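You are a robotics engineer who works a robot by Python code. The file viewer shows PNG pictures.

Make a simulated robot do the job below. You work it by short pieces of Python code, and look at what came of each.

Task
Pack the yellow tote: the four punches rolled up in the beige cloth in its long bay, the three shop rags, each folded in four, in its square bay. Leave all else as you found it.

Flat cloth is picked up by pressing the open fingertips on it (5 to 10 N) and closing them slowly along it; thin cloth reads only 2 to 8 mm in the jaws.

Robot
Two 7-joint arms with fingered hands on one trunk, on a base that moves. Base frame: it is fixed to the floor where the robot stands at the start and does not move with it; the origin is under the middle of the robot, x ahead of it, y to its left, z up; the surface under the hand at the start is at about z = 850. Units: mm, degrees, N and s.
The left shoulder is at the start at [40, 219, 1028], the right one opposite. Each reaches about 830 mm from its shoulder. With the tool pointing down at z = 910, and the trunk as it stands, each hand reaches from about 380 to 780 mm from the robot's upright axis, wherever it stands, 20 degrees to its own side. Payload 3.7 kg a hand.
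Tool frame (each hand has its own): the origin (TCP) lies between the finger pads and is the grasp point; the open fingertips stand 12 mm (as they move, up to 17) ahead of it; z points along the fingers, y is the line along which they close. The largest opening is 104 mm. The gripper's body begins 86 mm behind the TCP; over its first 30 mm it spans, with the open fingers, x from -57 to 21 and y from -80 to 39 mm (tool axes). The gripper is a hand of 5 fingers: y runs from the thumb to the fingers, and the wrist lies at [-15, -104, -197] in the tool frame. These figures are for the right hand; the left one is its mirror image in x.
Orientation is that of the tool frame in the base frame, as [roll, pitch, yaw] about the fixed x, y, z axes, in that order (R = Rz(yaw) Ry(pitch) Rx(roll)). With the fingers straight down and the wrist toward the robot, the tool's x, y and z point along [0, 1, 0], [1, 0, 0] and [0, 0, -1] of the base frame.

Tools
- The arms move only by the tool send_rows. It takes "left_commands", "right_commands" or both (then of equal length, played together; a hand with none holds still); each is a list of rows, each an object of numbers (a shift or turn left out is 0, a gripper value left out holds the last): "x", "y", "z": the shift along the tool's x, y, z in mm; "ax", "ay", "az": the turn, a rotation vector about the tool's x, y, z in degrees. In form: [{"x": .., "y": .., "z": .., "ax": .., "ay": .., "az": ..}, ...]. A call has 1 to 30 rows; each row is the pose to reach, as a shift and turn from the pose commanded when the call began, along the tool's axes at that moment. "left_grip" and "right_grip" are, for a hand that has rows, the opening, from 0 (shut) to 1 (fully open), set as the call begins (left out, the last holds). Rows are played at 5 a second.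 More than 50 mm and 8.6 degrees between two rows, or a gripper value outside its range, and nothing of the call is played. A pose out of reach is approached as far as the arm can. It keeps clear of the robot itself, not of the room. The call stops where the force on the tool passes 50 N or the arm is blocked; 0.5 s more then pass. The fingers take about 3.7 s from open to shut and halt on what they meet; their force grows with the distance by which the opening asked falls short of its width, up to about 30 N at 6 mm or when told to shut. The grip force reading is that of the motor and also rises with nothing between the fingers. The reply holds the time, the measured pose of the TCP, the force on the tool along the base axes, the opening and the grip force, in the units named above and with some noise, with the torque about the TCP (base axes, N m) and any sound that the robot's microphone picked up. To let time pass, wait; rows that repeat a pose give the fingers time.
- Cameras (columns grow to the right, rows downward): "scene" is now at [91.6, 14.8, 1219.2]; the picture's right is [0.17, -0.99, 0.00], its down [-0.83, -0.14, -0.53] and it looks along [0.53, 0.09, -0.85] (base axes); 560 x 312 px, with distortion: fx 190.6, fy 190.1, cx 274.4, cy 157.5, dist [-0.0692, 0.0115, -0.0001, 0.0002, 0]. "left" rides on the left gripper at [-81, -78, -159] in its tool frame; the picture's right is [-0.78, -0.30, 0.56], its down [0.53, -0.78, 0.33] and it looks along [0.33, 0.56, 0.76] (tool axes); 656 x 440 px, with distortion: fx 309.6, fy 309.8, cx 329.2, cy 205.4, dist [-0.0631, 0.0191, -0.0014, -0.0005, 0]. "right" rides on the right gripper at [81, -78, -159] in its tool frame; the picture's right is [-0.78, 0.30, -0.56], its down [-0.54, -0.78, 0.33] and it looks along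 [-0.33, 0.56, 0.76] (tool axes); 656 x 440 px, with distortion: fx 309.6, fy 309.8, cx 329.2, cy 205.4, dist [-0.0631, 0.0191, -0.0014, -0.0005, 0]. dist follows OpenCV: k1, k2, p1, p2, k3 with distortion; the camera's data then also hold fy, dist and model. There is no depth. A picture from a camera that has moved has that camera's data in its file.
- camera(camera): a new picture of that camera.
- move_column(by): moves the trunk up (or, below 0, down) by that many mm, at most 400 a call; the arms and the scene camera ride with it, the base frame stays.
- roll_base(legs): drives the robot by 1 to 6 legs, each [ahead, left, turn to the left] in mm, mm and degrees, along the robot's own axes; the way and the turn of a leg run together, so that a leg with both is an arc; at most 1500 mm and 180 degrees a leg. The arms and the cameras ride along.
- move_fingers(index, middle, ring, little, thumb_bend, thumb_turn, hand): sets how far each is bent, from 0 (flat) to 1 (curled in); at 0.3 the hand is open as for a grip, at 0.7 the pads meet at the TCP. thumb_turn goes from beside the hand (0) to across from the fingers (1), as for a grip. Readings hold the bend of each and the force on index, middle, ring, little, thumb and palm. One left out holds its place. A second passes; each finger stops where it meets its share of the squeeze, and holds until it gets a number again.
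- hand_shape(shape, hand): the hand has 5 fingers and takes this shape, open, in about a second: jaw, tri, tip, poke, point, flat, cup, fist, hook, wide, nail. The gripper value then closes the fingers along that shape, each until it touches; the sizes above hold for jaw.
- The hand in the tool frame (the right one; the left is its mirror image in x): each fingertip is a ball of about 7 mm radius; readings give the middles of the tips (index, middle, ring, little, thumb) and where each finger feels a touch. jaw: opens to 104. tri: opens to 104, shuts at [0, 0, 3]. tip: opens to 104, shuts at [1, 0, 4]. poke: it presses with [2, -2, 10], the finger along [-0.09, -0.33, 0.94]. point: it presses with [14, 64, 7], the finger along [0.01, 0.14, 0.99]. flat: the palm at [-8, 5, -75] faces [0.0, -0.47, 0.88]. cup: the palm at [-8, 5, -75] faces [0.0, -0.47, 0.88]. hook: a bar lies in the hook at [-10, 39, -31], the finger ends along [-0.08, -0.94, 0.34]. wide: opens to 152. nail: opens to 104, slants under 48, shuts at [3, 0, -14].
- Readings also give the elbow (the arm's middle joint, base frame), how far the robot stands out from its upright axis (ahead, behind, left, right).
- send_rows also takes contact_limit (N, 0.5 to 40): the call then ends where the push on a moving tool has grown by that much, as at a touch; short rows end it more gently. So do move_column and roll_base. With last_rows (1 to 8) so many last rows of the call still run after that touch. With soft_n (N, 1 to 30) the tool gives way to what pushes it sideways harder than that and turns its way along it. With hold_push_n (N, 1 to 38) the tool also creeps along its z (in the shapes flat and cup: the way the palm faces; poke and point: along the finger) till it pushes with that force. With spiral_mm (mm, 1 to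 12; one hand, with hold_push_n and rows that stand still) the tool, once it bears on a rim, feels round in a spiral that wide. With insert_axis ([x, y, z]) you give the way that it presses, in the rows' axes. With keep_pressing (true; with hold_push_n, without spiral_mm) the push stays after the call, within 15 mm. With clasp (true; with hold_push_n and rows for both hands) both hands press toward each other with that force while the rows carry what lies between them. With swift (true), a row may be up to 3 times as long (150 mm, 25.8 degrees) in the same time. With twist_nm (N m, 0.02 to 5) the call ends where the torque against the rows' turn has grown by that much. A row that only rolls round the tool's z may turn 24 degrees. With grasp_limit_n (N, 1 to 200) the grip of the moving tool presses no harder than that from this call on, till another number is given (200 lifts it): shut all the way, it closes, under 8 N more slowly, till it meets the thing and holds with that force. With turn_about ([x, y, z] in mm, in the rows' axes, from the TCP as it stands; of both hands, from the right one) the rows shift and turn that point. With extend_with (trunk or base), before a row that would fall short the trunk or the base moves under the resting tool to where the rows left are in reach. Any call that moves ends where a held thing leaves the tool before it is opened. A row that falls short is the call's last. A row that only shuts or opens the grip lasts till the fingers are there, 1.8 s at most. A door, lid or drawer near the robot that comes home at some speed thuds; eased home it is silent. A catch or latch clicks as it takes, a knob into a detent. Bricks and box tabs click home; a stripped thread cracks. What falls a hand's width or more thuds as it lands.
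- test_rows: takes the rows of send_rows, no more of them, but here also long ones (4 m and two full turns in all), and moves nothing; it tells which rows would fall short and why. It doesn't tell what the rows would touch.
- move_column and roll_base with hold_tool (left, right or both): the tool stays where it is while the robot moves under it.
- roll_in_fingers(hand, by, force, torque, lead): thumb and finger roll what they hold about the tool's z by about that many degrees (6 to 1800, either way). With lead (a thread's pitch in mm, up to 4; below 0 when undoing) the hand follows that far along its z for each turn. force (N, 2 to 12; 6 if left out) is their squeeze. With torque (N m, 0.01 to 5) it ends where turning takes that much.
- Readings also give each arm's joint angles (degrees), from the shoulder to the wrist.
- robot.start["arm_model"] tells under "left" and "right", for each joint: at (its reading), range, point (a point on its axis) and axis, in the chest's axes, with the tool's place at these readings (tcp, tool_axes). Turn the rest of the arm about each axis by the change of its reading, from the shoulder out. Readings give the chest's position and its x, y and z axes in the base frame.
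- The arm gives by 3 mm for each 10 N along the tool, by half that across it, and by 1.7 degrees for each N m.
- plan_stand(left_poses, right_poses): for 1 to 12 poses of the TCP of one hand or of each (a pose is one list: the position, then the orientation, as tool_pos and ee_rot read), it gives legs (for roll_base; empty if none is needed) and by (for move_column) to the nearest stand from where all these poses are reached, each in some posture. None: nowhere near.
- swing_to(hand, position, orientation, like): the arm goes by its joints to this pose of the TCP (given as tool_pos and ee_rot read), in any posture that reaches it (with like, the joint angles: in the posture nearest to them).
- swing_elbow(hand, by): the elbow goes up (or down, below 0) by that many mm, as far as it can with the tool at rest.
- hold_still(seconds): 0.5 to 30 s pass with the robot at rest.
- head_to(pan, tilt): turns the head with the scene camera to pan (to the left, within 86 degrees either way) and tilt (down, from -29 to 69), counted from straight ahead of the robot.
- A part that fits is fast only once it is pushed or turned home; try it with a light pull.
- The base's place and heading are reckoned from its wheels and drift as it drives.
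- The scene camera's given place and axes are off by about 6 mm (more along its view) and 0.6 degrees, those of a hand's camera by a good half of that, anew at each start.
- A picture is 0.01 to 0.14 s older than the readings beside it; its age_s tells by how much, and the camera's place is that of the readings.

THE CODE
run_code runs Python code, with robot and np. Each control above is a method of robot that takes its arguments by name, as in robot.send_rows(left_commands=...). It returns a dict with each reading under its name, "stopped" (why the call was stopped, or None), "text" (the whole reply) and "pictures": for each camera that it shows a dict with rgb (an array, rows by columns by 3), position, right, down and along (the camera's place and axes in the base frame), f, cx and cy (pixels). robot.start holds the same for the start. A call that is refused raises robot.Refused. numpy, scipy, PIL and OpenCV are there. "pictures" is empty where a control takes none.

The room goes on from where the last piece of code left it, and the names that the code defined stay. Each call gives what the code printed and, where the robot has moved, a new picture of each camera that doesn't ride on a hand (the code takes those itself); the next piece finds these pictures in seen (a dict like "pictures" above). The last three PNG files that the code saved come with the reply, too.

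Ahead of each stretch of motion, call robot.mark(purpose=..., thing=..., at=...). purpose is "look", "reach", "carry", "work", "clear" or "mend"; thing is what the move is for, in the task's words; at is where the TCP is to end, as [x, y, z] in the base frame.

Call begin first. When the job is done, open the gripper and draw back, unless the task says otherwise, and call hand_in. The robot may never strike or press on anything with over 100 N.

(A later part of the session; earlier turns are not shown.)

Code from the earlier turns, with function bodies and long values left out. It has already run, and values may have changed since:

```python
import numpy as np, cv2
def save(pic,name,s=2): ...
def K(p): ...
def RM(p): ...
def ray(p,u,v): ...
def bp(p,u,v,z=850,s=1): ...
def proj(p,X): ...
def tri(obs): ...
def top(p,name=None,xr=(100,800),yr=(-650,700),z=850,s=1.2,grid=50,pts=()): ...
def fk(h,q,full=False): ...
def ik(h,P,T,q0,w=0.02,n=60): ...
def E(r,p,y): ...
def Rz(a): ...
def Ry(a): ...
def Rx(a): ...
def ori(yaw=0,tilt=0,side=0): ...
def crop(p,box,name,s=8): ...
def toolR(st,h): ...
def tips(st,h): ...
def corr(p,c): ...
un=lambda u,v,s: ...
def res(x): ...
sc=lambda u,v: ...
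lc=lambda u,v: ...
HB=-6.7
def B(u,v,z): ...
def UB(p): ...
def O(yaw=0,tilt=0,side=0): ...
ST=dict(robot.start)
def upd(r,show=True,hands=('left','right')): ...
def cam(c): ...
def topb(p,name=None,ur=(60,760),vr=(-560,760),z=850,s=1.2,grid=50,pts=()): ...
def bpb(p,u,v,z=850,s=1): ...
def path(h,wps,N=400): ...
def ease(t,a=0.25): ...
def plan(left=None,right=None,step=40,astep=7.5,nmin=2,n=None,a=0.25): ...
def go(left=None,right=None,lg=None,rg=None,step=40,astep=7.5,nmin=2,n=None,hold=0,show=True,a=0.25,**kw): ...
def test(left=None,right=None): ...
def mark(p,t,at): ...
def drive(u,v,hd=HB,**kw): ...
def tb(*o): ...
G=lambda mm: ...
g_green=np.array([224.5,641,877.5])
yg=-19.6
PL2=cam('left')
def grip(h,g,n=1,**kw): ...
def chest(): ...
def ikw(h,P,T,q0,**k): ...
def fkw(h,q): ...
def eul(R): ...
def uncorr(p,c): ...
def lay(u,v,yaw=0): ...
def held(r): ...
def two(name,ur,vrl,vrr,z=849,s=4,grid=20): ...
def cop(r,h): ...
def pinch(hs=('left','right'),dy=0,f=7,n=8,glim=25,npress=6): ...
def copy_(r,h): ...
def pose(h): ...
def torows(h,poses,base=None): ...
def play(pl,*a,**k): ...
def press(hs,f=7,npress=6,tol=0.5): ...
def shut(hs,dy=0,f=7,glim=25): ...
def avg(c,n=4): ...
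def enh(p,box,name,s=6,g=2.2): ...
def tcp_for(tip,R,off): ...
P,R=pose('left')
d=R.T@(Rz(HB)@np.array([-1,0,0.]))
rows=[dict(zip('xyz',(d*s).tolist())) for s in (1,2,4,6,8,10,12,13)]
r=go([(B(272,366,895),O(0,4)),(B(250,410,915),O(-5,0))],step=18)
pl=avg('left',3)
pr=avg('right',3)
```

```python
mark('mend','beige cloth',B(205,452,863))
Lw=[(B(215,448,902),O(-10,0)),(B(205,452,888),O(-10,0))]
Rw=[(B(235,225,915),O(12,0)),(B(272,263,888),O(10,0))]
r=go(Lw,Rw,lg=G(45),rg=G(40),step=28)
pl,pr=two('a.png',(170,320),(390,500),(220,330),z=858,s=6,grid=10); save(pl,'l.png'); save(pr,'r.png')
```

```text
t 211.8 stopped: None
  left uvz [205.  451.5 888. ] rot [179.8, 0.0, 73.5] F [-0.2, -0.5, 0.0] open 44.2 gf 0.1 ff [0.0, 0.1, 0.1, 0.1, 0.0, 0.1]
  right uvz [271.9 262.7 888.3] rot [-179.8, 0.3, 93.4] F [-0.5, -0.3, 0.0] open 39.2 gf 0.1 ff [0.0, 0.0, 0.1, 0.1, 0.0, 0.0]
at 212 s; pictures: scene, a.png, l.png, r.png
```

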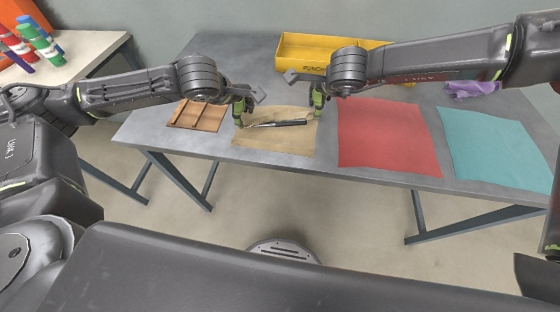

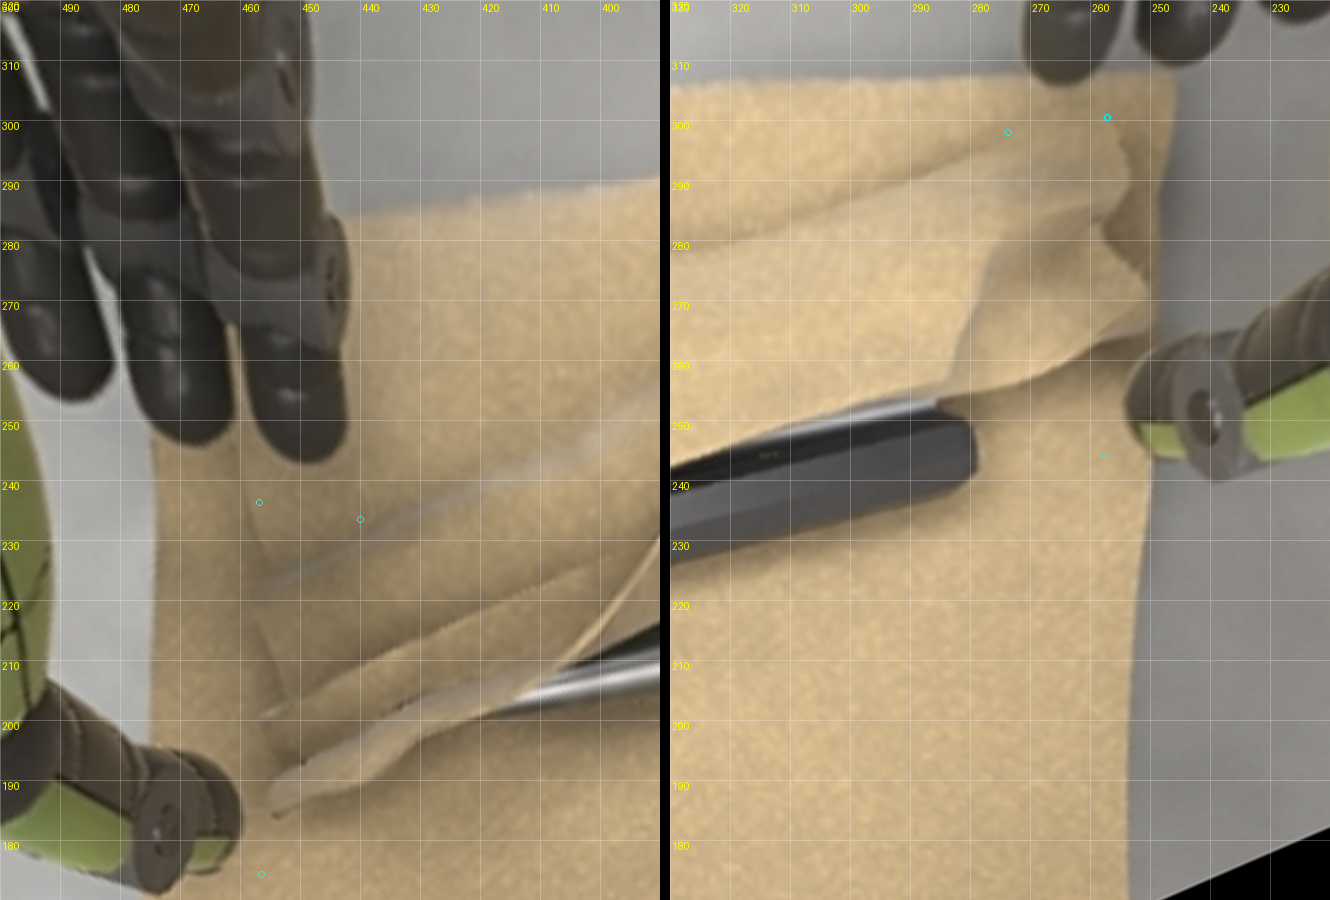

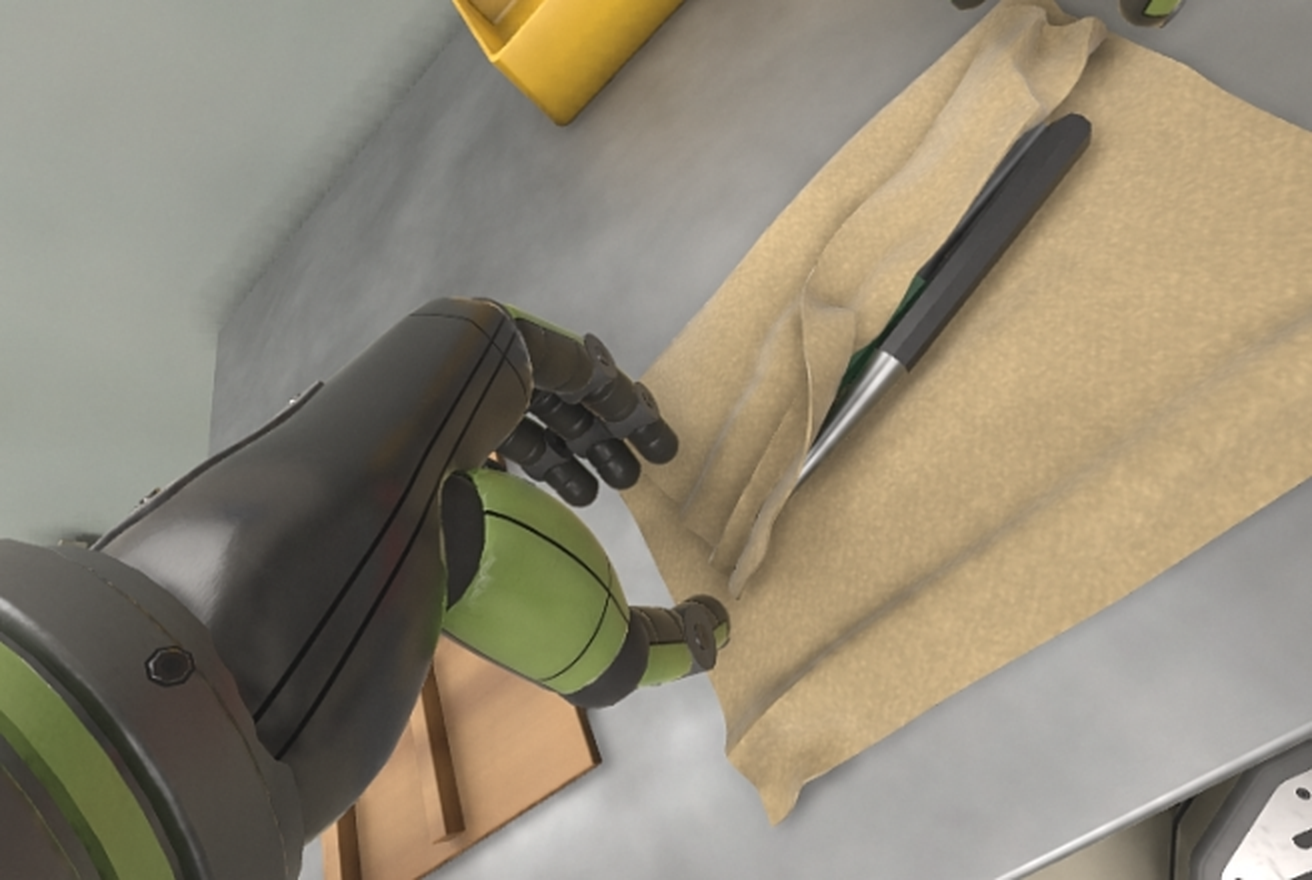

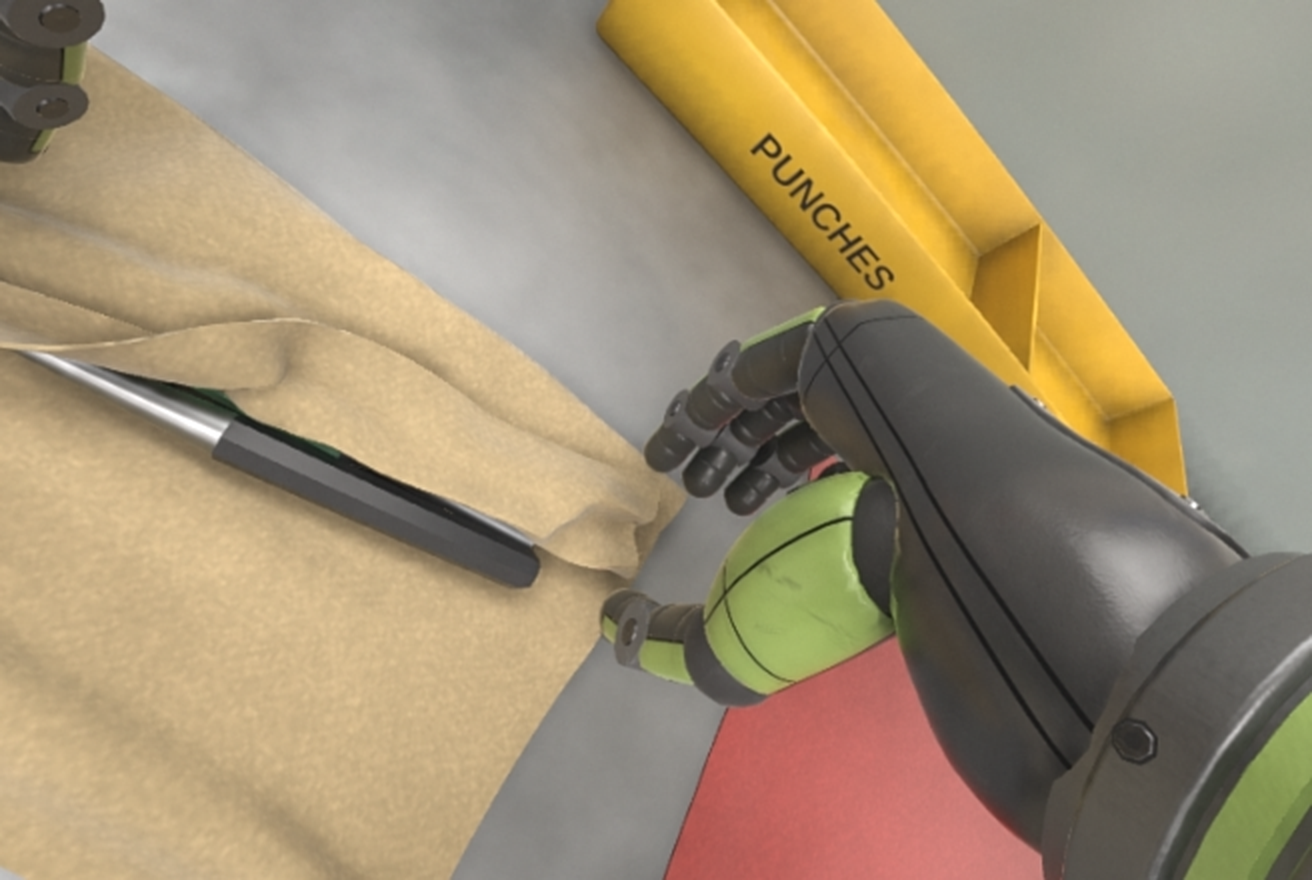

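```python
import inspect
pl=avg('left',4); pr=avg('right',4); ps=avg('scene',4)
save(pl,'l.png',2); save(pr,'r.png',2); save(ps,'s.png',3)
print(UB(pose('left')[0]),UB(pose('right')[0]))
```

```text
<lambda> (mm)
[205.  451.5 888. ] [271.9 262.7 888.3]
at 212 s; pictures: l.png, r.png, s.png
```

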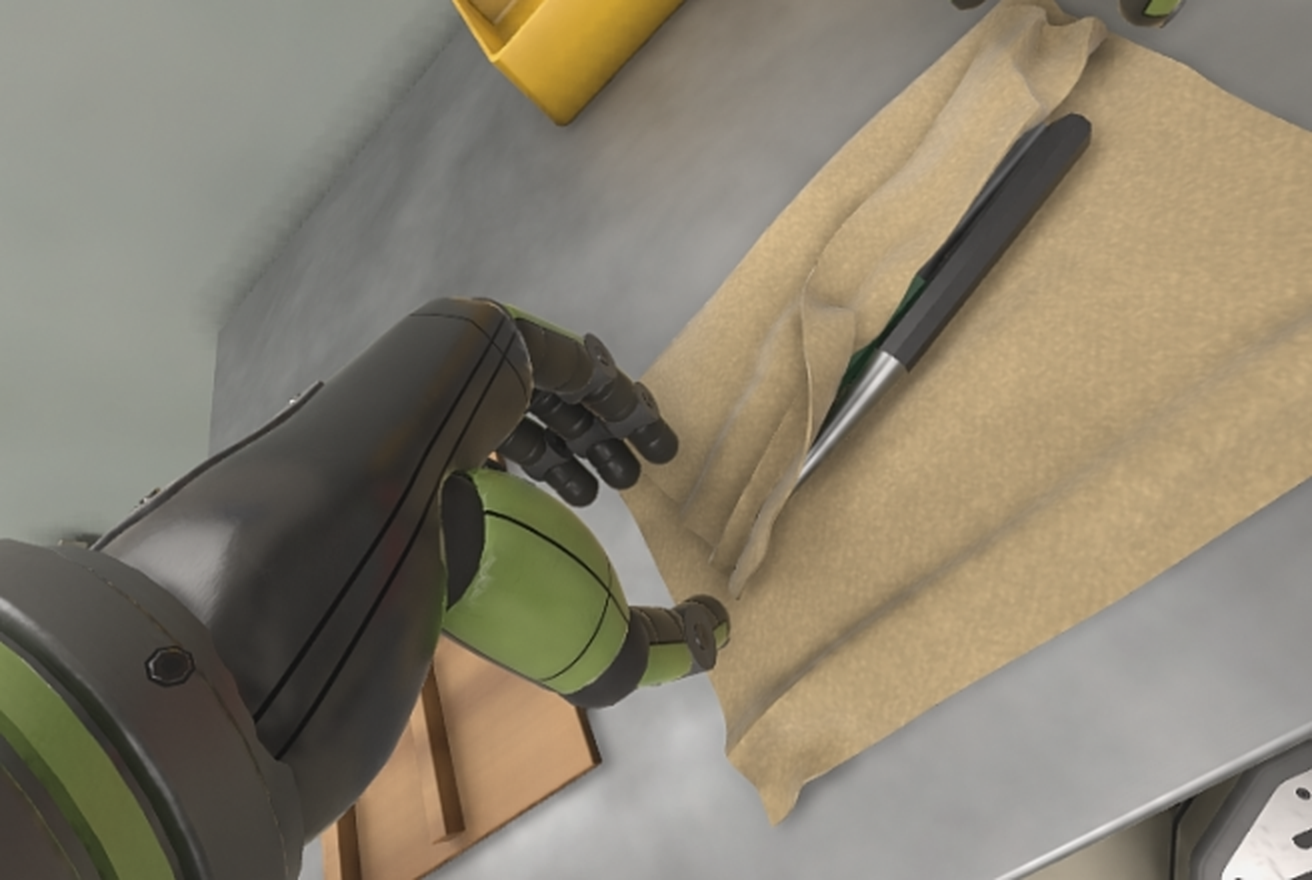

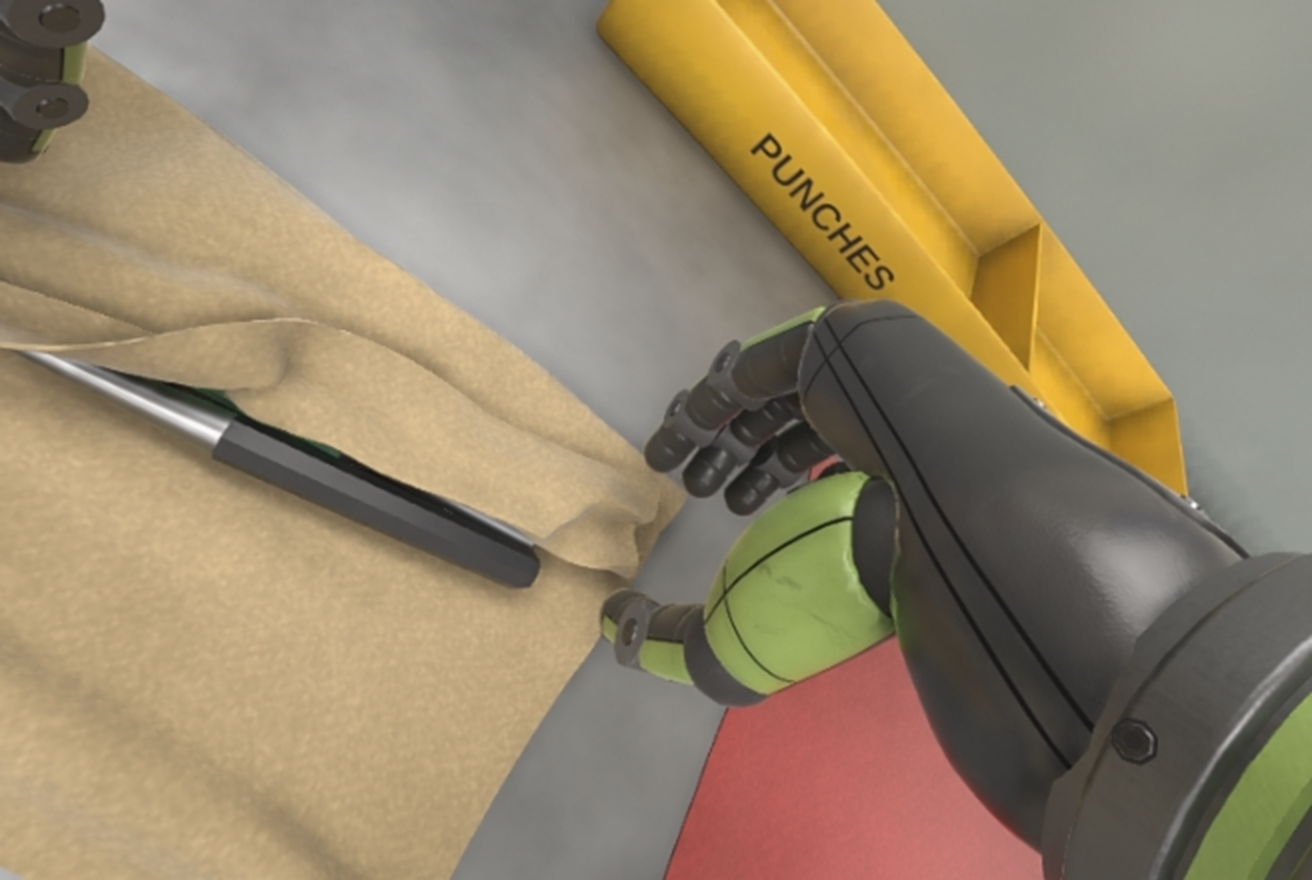

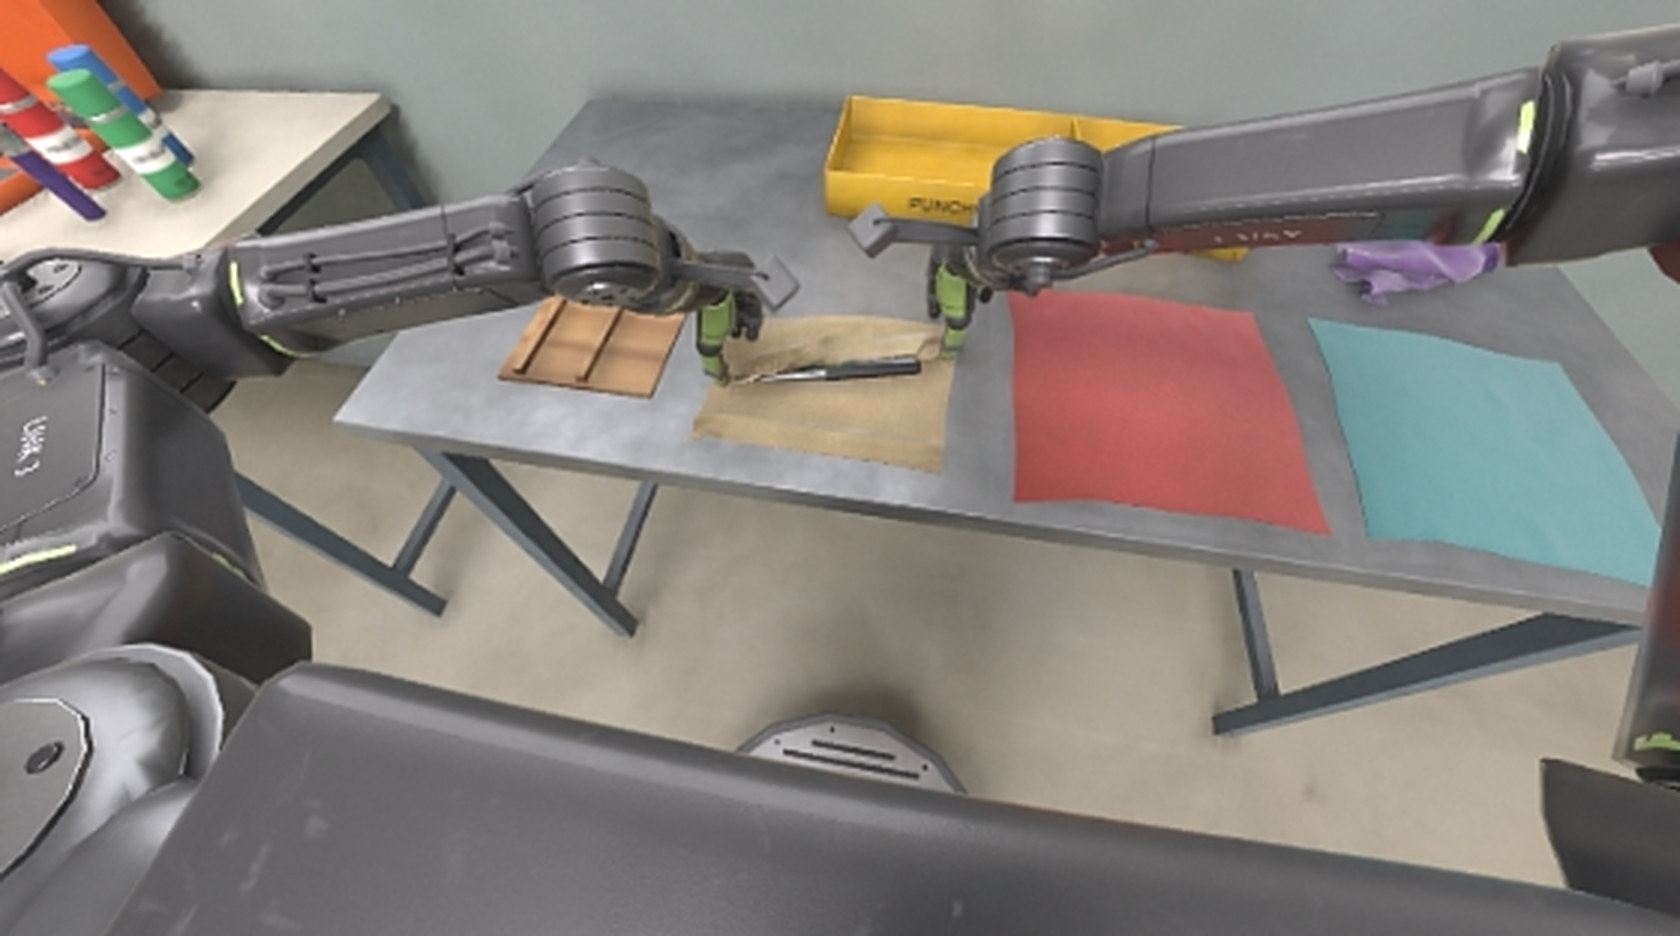

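```python
pl,pr=two('t.png',(150,330),(380,500),(210,330),z=857,s=5,grid=20)
print(ST.keys())
print({k:ST[k] for k in ST if k not in('pictures','text')})
```

```text
dict_keys(['stopped', 'text', 't', 'left_tool_pos', 'left_ee_rot', 'left_contact_force', 'left_moment', 'left_opening', 'left_grip_force', 'left_shape', 'left_bend', 'left_finger forces', 'left_fingertips', 'left_joint angles', 'left_elbow', 'right_tool_pos', 'right_ee_rot', 'right_contact_force', 'right_moment', 'right_opening', 'right_grip_force', 'right_shape', 'right_bend', 'right_finger forces', 'right_fingertips', 'right_joint angles', 'right_elbow', 'trunk travel left (down, up)', 'robot x, y, heading', 'stands out', 'chest position', 'chest axes', 'head pan, tilt', 'pictures', 'arm_model', "left joints allow a turn about the tool's z of", "right joints allow a turn about the tool's z of", 'left_mean force', 'left_touch', 'right_mean force', 'stopped in row 4 (left hand)', 'left hand out of reach, approached as far as the arm can', 'stopped in row 8 (left hand)', 'stopped in row 7 (left hand)', 'stopped in row 5 (left hand)', 'stopped in row 6 (left hand)'])
{'stopped': None, 't': 211.8, 'left_tool_pos': [256.3, 424.5, 888.0], 'left_ee_rot': [179.8, 0.0, 73.5], 'left_contact_force': [-0.2, -0.5, 0.0], 'left_moment': [0.06, -0.01, 0.04], 'left_opening': 44.2, 'left_grip_force': 0.1, 'left_shape': 'jaw', 'left_bend': [0.53, 0.52, 0.53, 0.53, 0.54, 1.0], 'left_finger forces': [0.0, 0.1, 0.1, 0.1, 0.0, 0.1], 'left_fingertips': [[-6.5, 29.9, 3.8], [10.5, 29.9, 4.1], [27.9, 29.7, -1.0], [42.8, 31.9, -12.3], [-0.3, -31.2, 3.2]], 'left_joint angles': [81.0, 54.5, -82.7, 127.1, 52.1, -76.6, 66.0], 'left_elbow': [84.1, 752.0, 1071.8], 'right_tool_pos': [300.7, 229.2, 888.3], 'right_ee_rot': [-179.8, 0.3, 93.4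], 'right_contact_force': [-0.5, -0.3, 0.0], 'right_moment': [0.04, -0.08, 0.0], 'right_opening': 39.2, 'right_grip_force': 0.1, 'right_shape': 'jaw', 'right_bend': [0.55, 0.54, 0.55, 0.55, 0.55, 1.0], 'right_finger forces': [0.0, 0.0, 0.1, 0.1, 0.0, 0.0], 'right_fingertips': [[6.2, 27.5, 3.9], [-10.5, 27.2, 3.4], [-27.1, 27.3, 0.4], [-42.6, 28.9, -11.4], [-0.4, -28.2, 3.0]], 'right_joint angles': [111.0, 20.6, -118.6, 103.4, -115.0, 55.7, -95.7], 'right_elbow': [72.9, -32.9, 1201.0], 'trunk travel left (down, up)': [-335.0, 136.0], 'robot x, y, heading': [-209.5, 319.0, -7.0], 'stands out': [580.0, 380.0, 530.0, 380.0], 'chest position': [-208.5, 320.7, 1100.7], 'chest axes': [[0.992, -0.1258, -0.002], [0.1258, 0.9921, -0.0008], [0.0021, 0.0006, 1.0]], 'head pan, tilt': [9.8, 57.8], 'arm_model': {'left': {'at': [-49.73, 74.71, 98.08, 126.75, 96.14, -99.47, 21.52], 'range': [[-66.0, 170.0], [-23.0, 147.0], [-147.0, 147.0], [2.0, 144.0], [-164.0, 164.0], [-115.0, 115.0], [-172.0, 172.0]], 'point': [[39.8, 148.4, 0.9], [39.8, 217.0, 1.1], [20.6, 308.8, -15.0], [-11.3, 528.2, -37.9], [52.3, 512.2, 32.0], [177.9, 438.6, 167.8], [211.1, 438.6, 123.9]], 'axis': [[0.0, -1.0, -0.0021], [0.6466, 0.0016, -0.7628], [0.2011, -0.965, 0.1684], [0.7436, 0.0385, -0.6675], [-0.6312, 0.3695, -0.6819], [-0.2986, -0.9272, -0.226], [-0.6022, -0.0006, 0.7984]], 'slides': [False, False, False, False, False, False, False], 'tcp': [282.4, 424.0, -29.5], 'tool_axes': [[0.0062, 1.0, 0.0055], [1.0, -0.0062, 0.0004], [0.0005, 0.0055, -1.0]]}, 'right': {'at': [118.17, 10.8, -79.54, 97.98, -97.19, 100.13, -94.1], 'range': [[-66.0, 170.0], [-23.0, 147.0], [-147.0, 147.0], [2.0, 144.0], [-164.0, 164.0], [-115.0, 115.0], [-172.0, 172.0]], 'point': [[39.8, -152.8, 0.3], [39.8, -221.3, 0.1], [122.2, -239.3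, 44.2], [315.9, -261.8, 152.1], [329.2, -170.8, 179.1], [320.4, 24.8, 215.4], [353.2, 24.6, 171.3]], 'axis': [[0.0, -1.0, -0.0021], [0.4723, 0.0019, -0.8814], [0.8658, -0.1884, 0.4635], [-0.4944, -0.1801, 0.8504], [-0.0442, 0.9823, 0.1823], [-0.7994, 0.0747, -0.5962], [0.5977, -0.0034, -0.8017]], 'slides': [False, False, False, False, False, False, False], 'tcp': [423.8, 39.1, 17.6], 'tool_axes': [[0.0046, 1.0, -0.0009], [1.0, -0.0046, -0.0052], [-0.0052, -0.0008, -1.0]]}}, "left joints allow a turn about the tool's z of": [220.0, -110.0], "right joints allow a turn about the tool's z of": [140.0, -40.0], 'left_mean force': [-0.52, -0.21, 0.68], 'left_touch': [None, [10.7, 43.1, -1.2], None, None, None], 'right_mean force': [-0.3, -0.1, 0.19], 'stopped in row 4 (left hand)': 'the held thing left the tool; the commanded pose is now the measured one', 'left hand out of reach, approached as far as the arm can': 'row 3 (row 3: joint 1, 2 at its end (1 is at the shoulder); short by 6.0 mm and 0.0 degrees)', 'stopped in row 8 (left hand)': 'the held thing left the tool; the commanded pose is now the measured one', 'stopped in row 7 (left hand)': "the force on the tool changed by as much as was asked; the commanded pose now lies on the row's line, as far along as the tool got", 'stopped in row 5 (left hand)': "the force on the tool changed by as much as was asked; the commanded pose now lies on the row's line, as far along as the tool got", 'stopped in row 6 (left hand)': "the force on the tool changed by as much as was asked; the commanded pose now lies on the row's line, as far along as the tool got"}
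at 212 s; pictures: t.png
```

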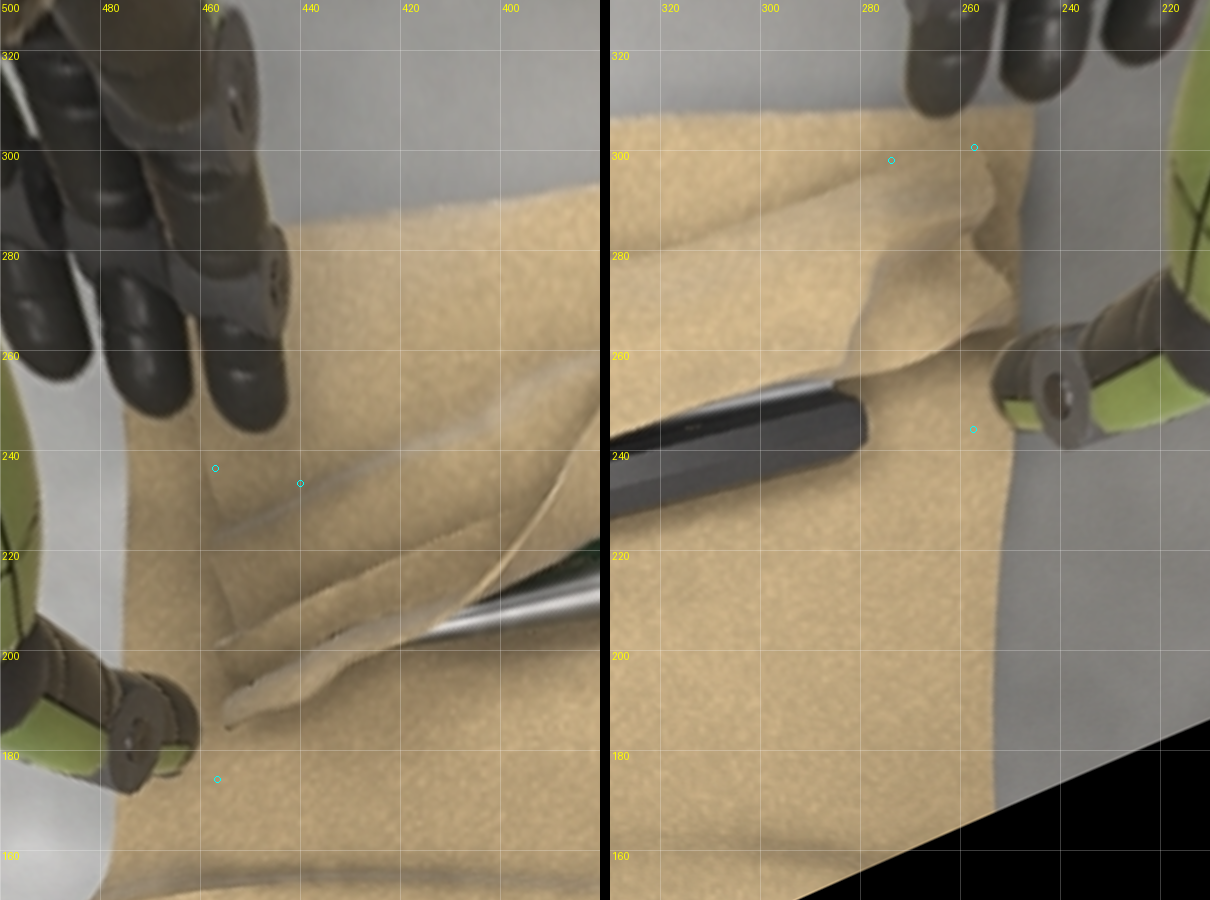

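```python
pl=avg('left',6); pr=avg('right',6); ps=avg('scene',6)
enh(pl,(300,90,480,320),'a.png',5,2.0)
enh(pr,(0,120,350,310),'b.png',4,2.0)
enh(ps,(225,95,330,165),'c.png',10,1.8)
```

```text
at 212 s; pictures: a.png, b.png, c.png
```

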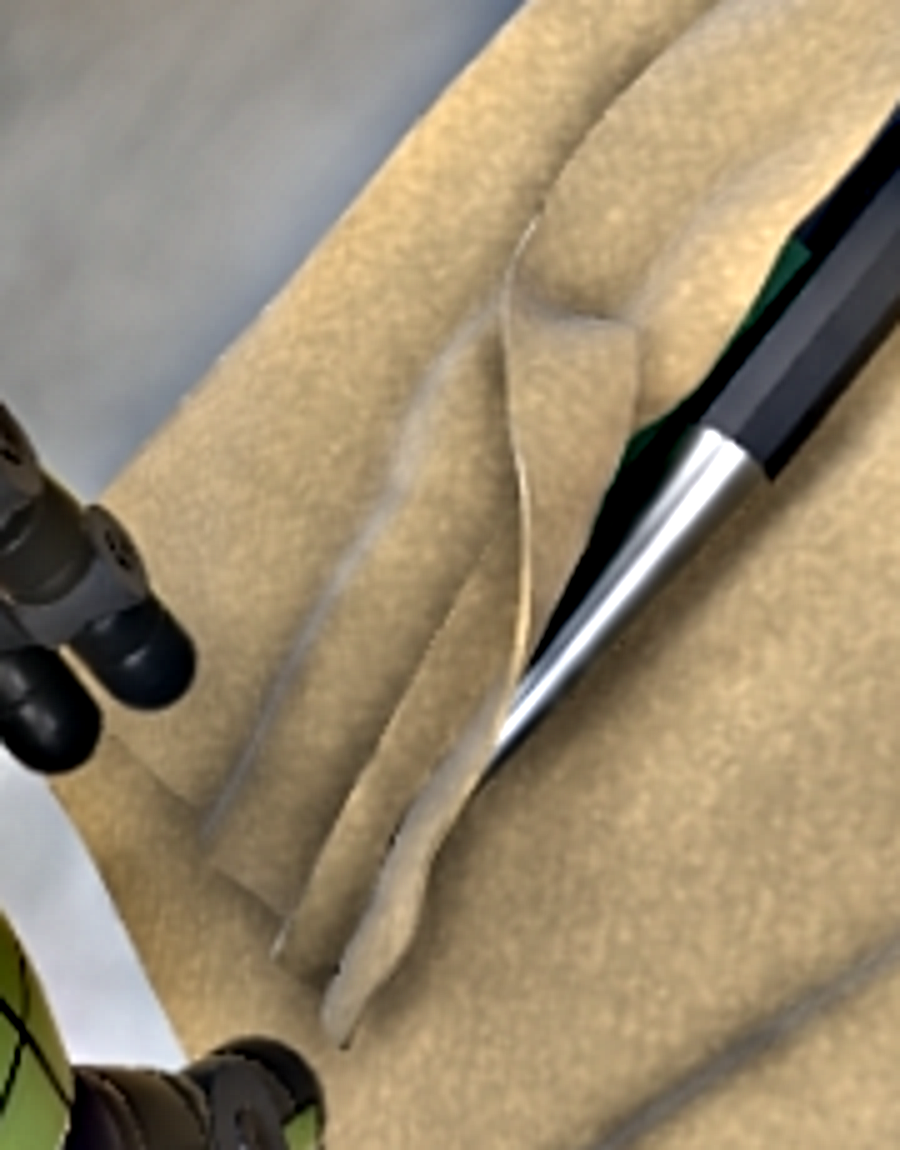

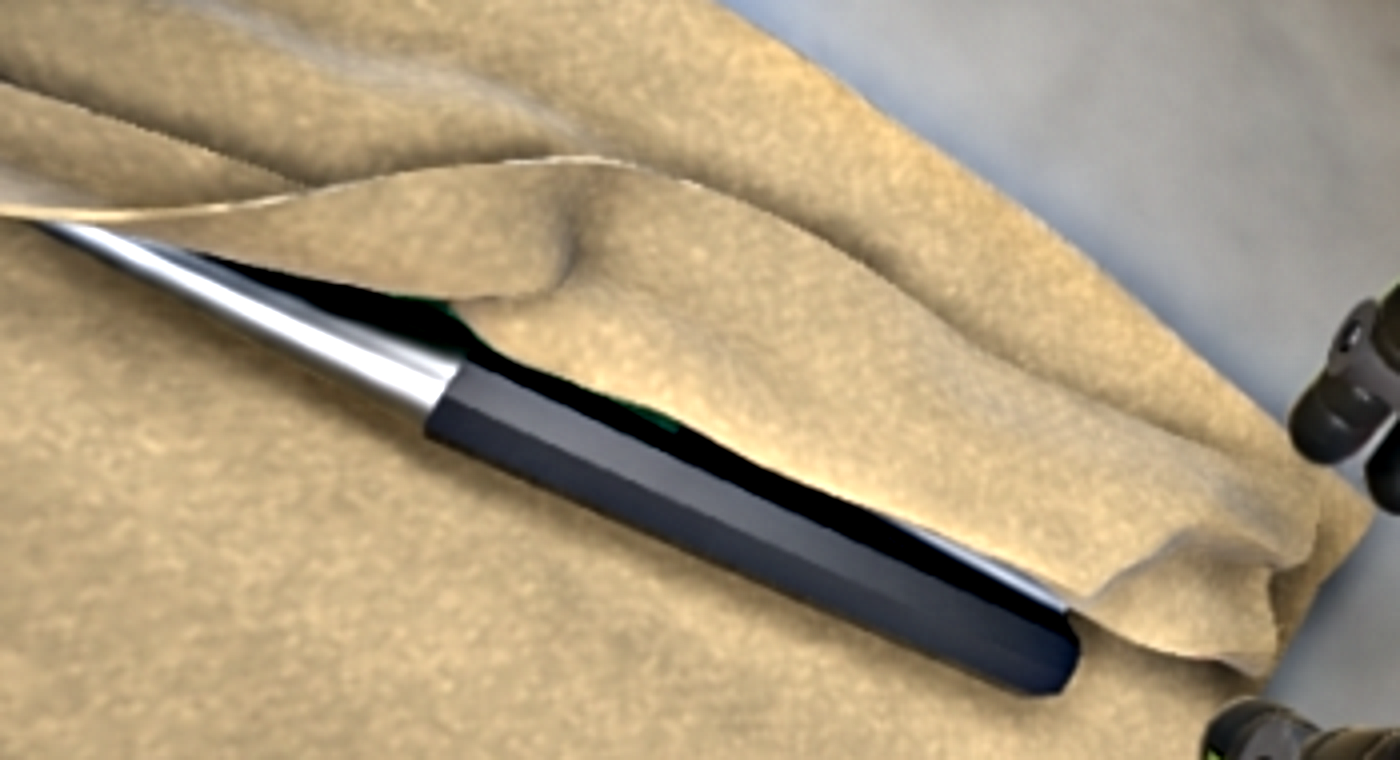

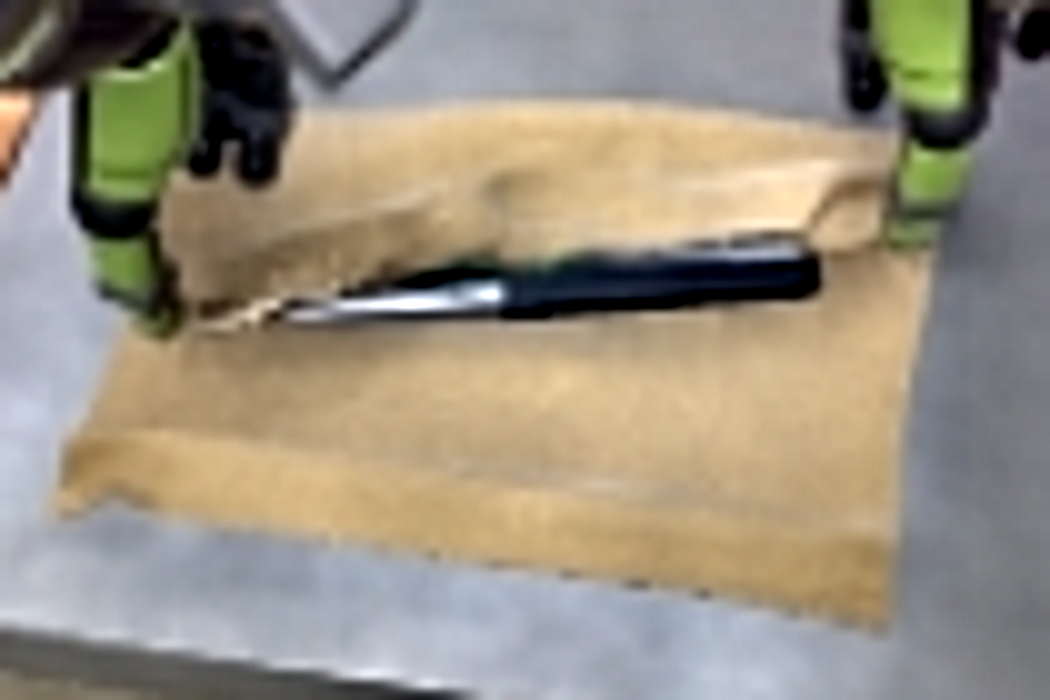

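```python
prs=dict(pr); prs['position']=np.array(pr['position'])+B(-4.5,-9,0)
A=np.array([(345,1045),(415,930),(460,820),(500,740),(525,600),(520,470),(503,310),(535,220),(620,100)])/5+[300,90]
Bc=np.array([(0,207),(100,214),(200,208),(330,185),(450,165),(570,157),(700,185),(850,255),(980,345)])/4+[0,120]
tt=np.linspace(0,len(Bc)-1,200); Bd=np.c_[np.interp(tt,range(len(Bc)),Bc[:,0]),np.interp(tt,range(len(Bc)),Bc[:,1])]
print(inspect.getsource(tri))
for a in A:
    out=[tb((pl,a[0],a[1]),(prs,b[0],b[1])) for b in Bd]
    es=[np.max(np.abs(o[1])) for o in out]; i=int(np.argmin(es)); print(a,out[i][0],round(es[i],1),Bd[i].round())
# neck of dark punch as a check
print(tb((pl,300+740/5,90+440/5),(prs,450/4,120+385/4)))
print(tb((pl,300+635/5,90+325/5),(prs,575/4,120+255/4)))
```

```text
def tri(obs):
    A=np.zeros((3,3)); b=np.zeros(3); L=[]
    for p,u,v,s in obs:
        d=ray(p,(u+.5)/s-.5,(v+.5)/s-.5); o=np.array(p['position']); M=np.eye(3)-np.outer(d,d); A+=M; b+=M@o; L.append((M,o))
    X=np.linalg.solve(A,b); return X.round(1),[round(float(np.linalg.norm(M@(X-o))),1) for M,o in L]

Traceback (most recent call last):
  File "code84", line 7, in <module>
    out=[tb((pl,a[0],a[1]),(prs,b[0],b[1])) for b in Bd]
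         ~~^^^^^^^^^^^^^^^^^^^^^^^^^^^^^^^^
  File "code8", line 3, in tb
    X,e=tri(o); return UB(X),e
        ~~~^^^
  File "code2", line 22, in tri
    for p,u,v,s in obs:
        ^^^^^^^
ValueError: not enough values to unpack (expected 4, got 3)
at 212 s; pictures: none, as the robot has not moved
```

```python
for a in A:
    out=[tb((pl,a[0],a[1],1),(prs,b[0],b[1],1)) for b in Bd]
    es=[np.max(np.abs(o[1])) for o in out]; i=int(np.argmin(es)); print(a,out[i][0],round(es[i],1),Bd[i].round())
print(tb((pl,300+740/5,90+440/5,1),(prs,450/4,120+385/4,1)))
print(tb((pl,300+635/5,90+325/5,1),(prs,575/4,120+255/4,1)))
for z in (852,860,870,880): print(z,[bpb(pl,*(np.array(a)/5+[300,90]),z).tolist() for a in [(345,1045),(415,930),(500,740),(280,950),(205,855)]])
```

```text
[369. 299.] [ -56.2  213.5 1526.1] 8.8 [172. 166.]
[383. 276.] [577.6 705.3 -98.1] 0.0 [113. 161.]
[392. 254.] [288.5 466.2 655.9] 0.0 [ 85. 166.]
[400. 238.] [232.7 422.8 795.8] 0.0 [ 56. 171.]
[405. 210.] [217.3 399.3 856.6] 0.0 [ 52. 172.]
[404. 184.] [224.2 388.  871.4] 0.0 [ 80. 167.]
[400.6 152. ] [246.8 375.3 869.2] 0.0 [137. 160.]
[407. 134.] [220.7 368.7 911.7] 0.0 [107. 162.]
[424. 110.] [274.9 339.9 851.1] 0.1 [212. 184.]
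(array([219.6, 364.5, 848.6]), [1.0, 1.0])
(array([241.4, 364.6, 856.1]), [2.4, 2.4])
852 [[186.0, 456.0, 852.0], [192.5, 439.0, 852.0], [206.0, 414.3, 852.0], [202.7, 457.2, 852.0], [222.1, 459.9, 852.0]]
860 [[183.0, 453.1, 860.0], [189.3, 436.8, 860.0], [202.2, 413.1, 860.0], [199.0, 454.2, 860.0], [217.7, 456.8, 860.0]]
870 [[179.3, 449.4, 870.0], [185.2, 434.0, 870.0], [197.5, 411.6, 870.0], [194.5, 450.5, 870.0], [212.1, 452.9, 870.0]]
880 [[175.6, 445.7, 880.0], [181.2, 431.1, 880.0], [192.7, 410.0, 880.0], [189.9, 446.7, 880.0], [206.5, 449.1, 880.0]]
at 212 s; pictures: none, as the robot has not moved
```

```python
print('green neck',bpb(prs,680/4,120+430/4,857),bpb(pl,300+805/5,90+245/5,857))
print('green taper',bpb(prs,1065/4,120+610/4,857),bpb(prs,890/4,120+518/4,857))
print('dark neck',bpb(prs,450/4,120+385/4,857),bpb(pl,300+740/5,90+440/5,857),'butt',bpb(prs,1070/4,120+660/4,857))
print(g_green, yg)
for nm in ('PL1','PL2'):
    pass
topb(PL2,'old.png',ur=(150,410),vr=(500,740),z=872,s=4,grid=20)
```

```text
green neck [233.  338.3 857. ] [230.  340.8 857. ]
green taper [248.6 276.2 857. ] [242.4 307.2 857. ]
dark neck [218.4 363.4 857. ] [214.3 364.8 857. ] butt [242.7 270.8 857. ]
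[224.5 641.  877.5] -19.6
at 212 s; pictures: old.png
```

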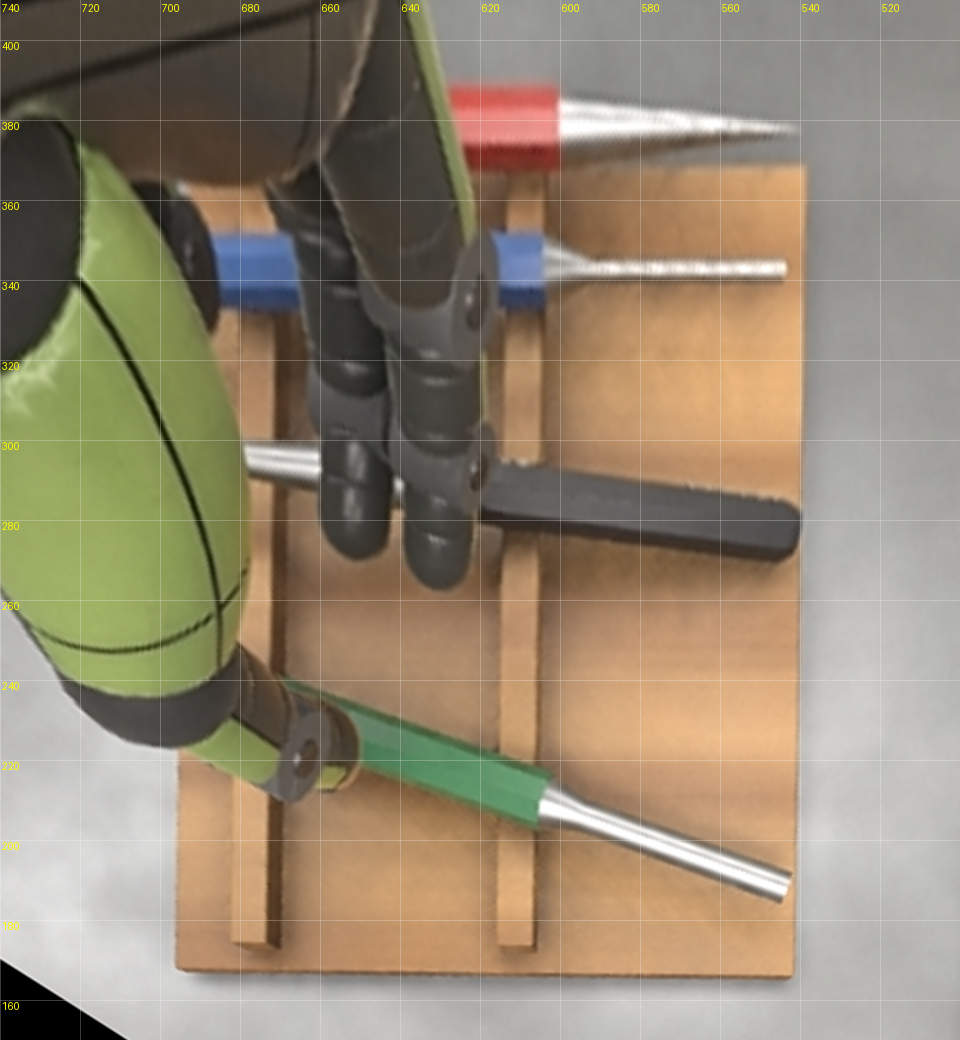

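```python
mark('mend','far flap of the beige cloth',B(200,451,864))
Lw=[(B(201,451,876),O(-4,0)),(B(200,451,864),O(-3,0))]
Rw=[(B(272,264.5,876),O(10,0)),(B(272,265,864.5),O(10,0))]
r=go(Lw,Rw,lg=G(33),rg=G(39),step=8,hold=2,contact_limit=4)
print(r.get('left_mean force'),r.get('right_mean force'),r.get('left_touch'),r.get('right_touch'))
pl=avg('left',3); pr=avg('right',3)
enh(pl,(270,170,450,350),'a.png',5,1.6); enh(pr,(220,190,400,350),'b.png',5,1.6)
```

```text
t 213.5 stopped: None
  left uvz [200.  450.8 863.8] rot [-179.9, 0.0, 80.1] F [-0.2, 0.1, 0.2] open 34.2 gf 0.1 ff [0.0, 0.0, 0.1, 0.0, 0.0, 0.0]
  right uvz [272.3 265.4 864.5] rot [179.8, -0.2, 93.4] F [-0.1, -0.1, 0.2] open 39.2 gf 0.0 ff [0.0, 0.0, 0.0, 0.0, 0.0, 0.1]
[-0.16, -0.07, 0.08] [-0.13, -0.14, 0.17] None None
at 214 s; pictures: scene, a.png, b.png
```

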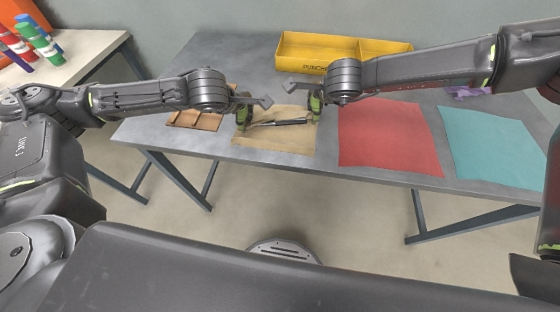

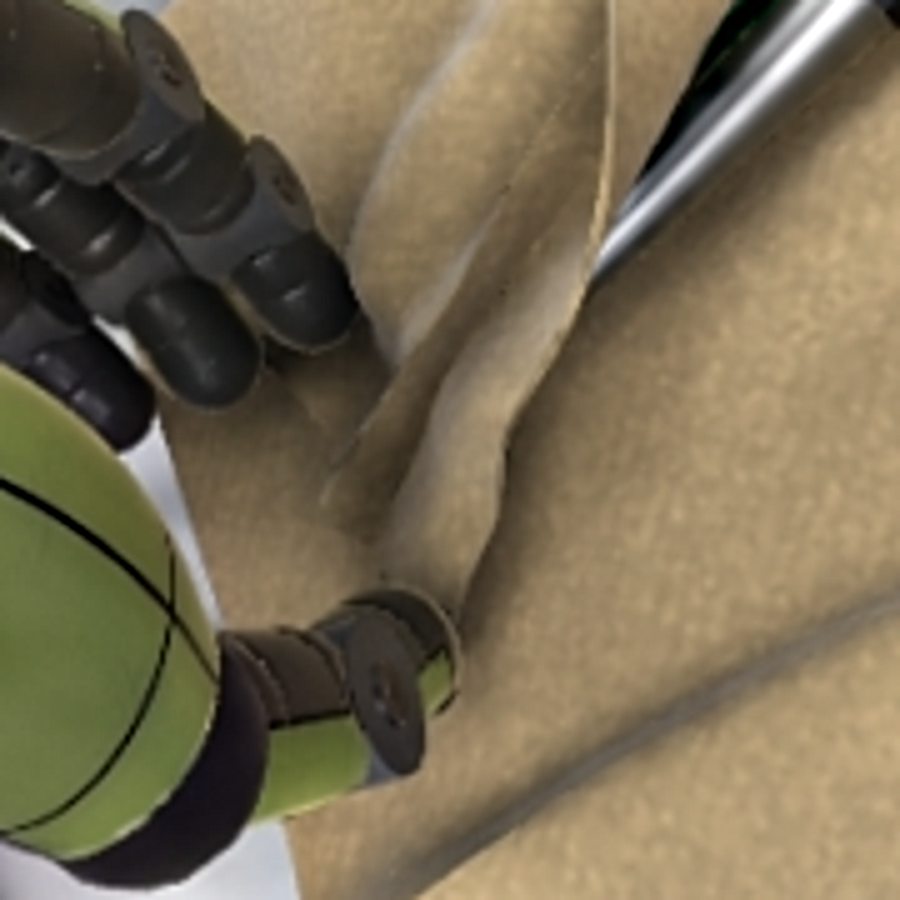

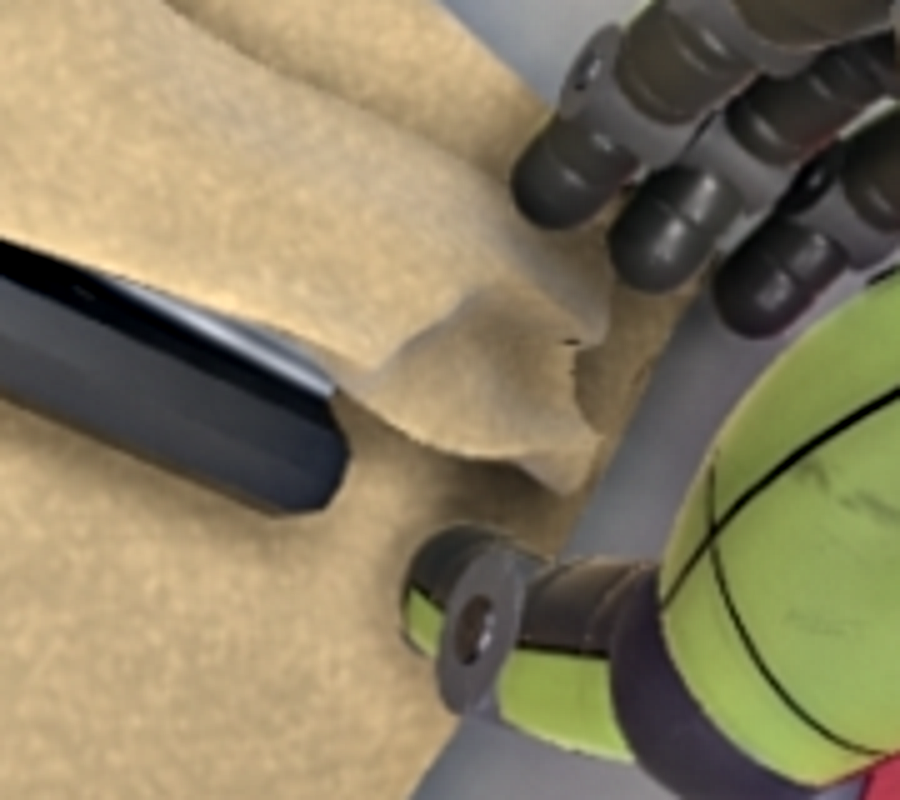

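```python
rows=[{'z':1.2}]*10
r=upd(robot.send_rows(left_commands=rows,right_commands=rows,left_grip=0,right_grip=0,grasp_limit_n=25))
for h in ('left','right'): print(h,[r[h+'_fingertips'][i] for i in (0,1,4)],r.get(h+'_mean force'))
pl=avg('left',3); pr=avg('right',3)
enh(pl,(270,170,450,350),'a.png',5,1.6); enh(pr,(220,190,400,350),'b.png',5,1.6)
```

```text
t 216.0 stopped: None
  left uvz [200.1 451.3 862.7] rot [-179.8, -0.1, 80.0] F [0.0, -0.2, 0.2] open 0.0 gf 24.8 ff [0.0, 0.1, 0.0, 0.0, 0.1, 0.1]
  right uvz [272.1 265.8 863.7] rot [179.8, -0.2, 93.4] F [-0.5, -0.4, 1.7] open 0.0 gf 25.2 ff [0.0, 0.0, 0.0, 0.0, 0.1, 0.0]
left [[-6.2, -2.3, 2.7], [8.8, 1.4, 5.0], [1.8, -3.3, 2.0]] [-0.06, -0.11, 0.12]
right [[6.7, 2.7, 3.6], [-12.5, -1.7, 3.9], [0.4, -8.6, 3.2]] [-0.49, -0.25, 0.63]
at 216 s; pictures: scene, a.png, b.png
```

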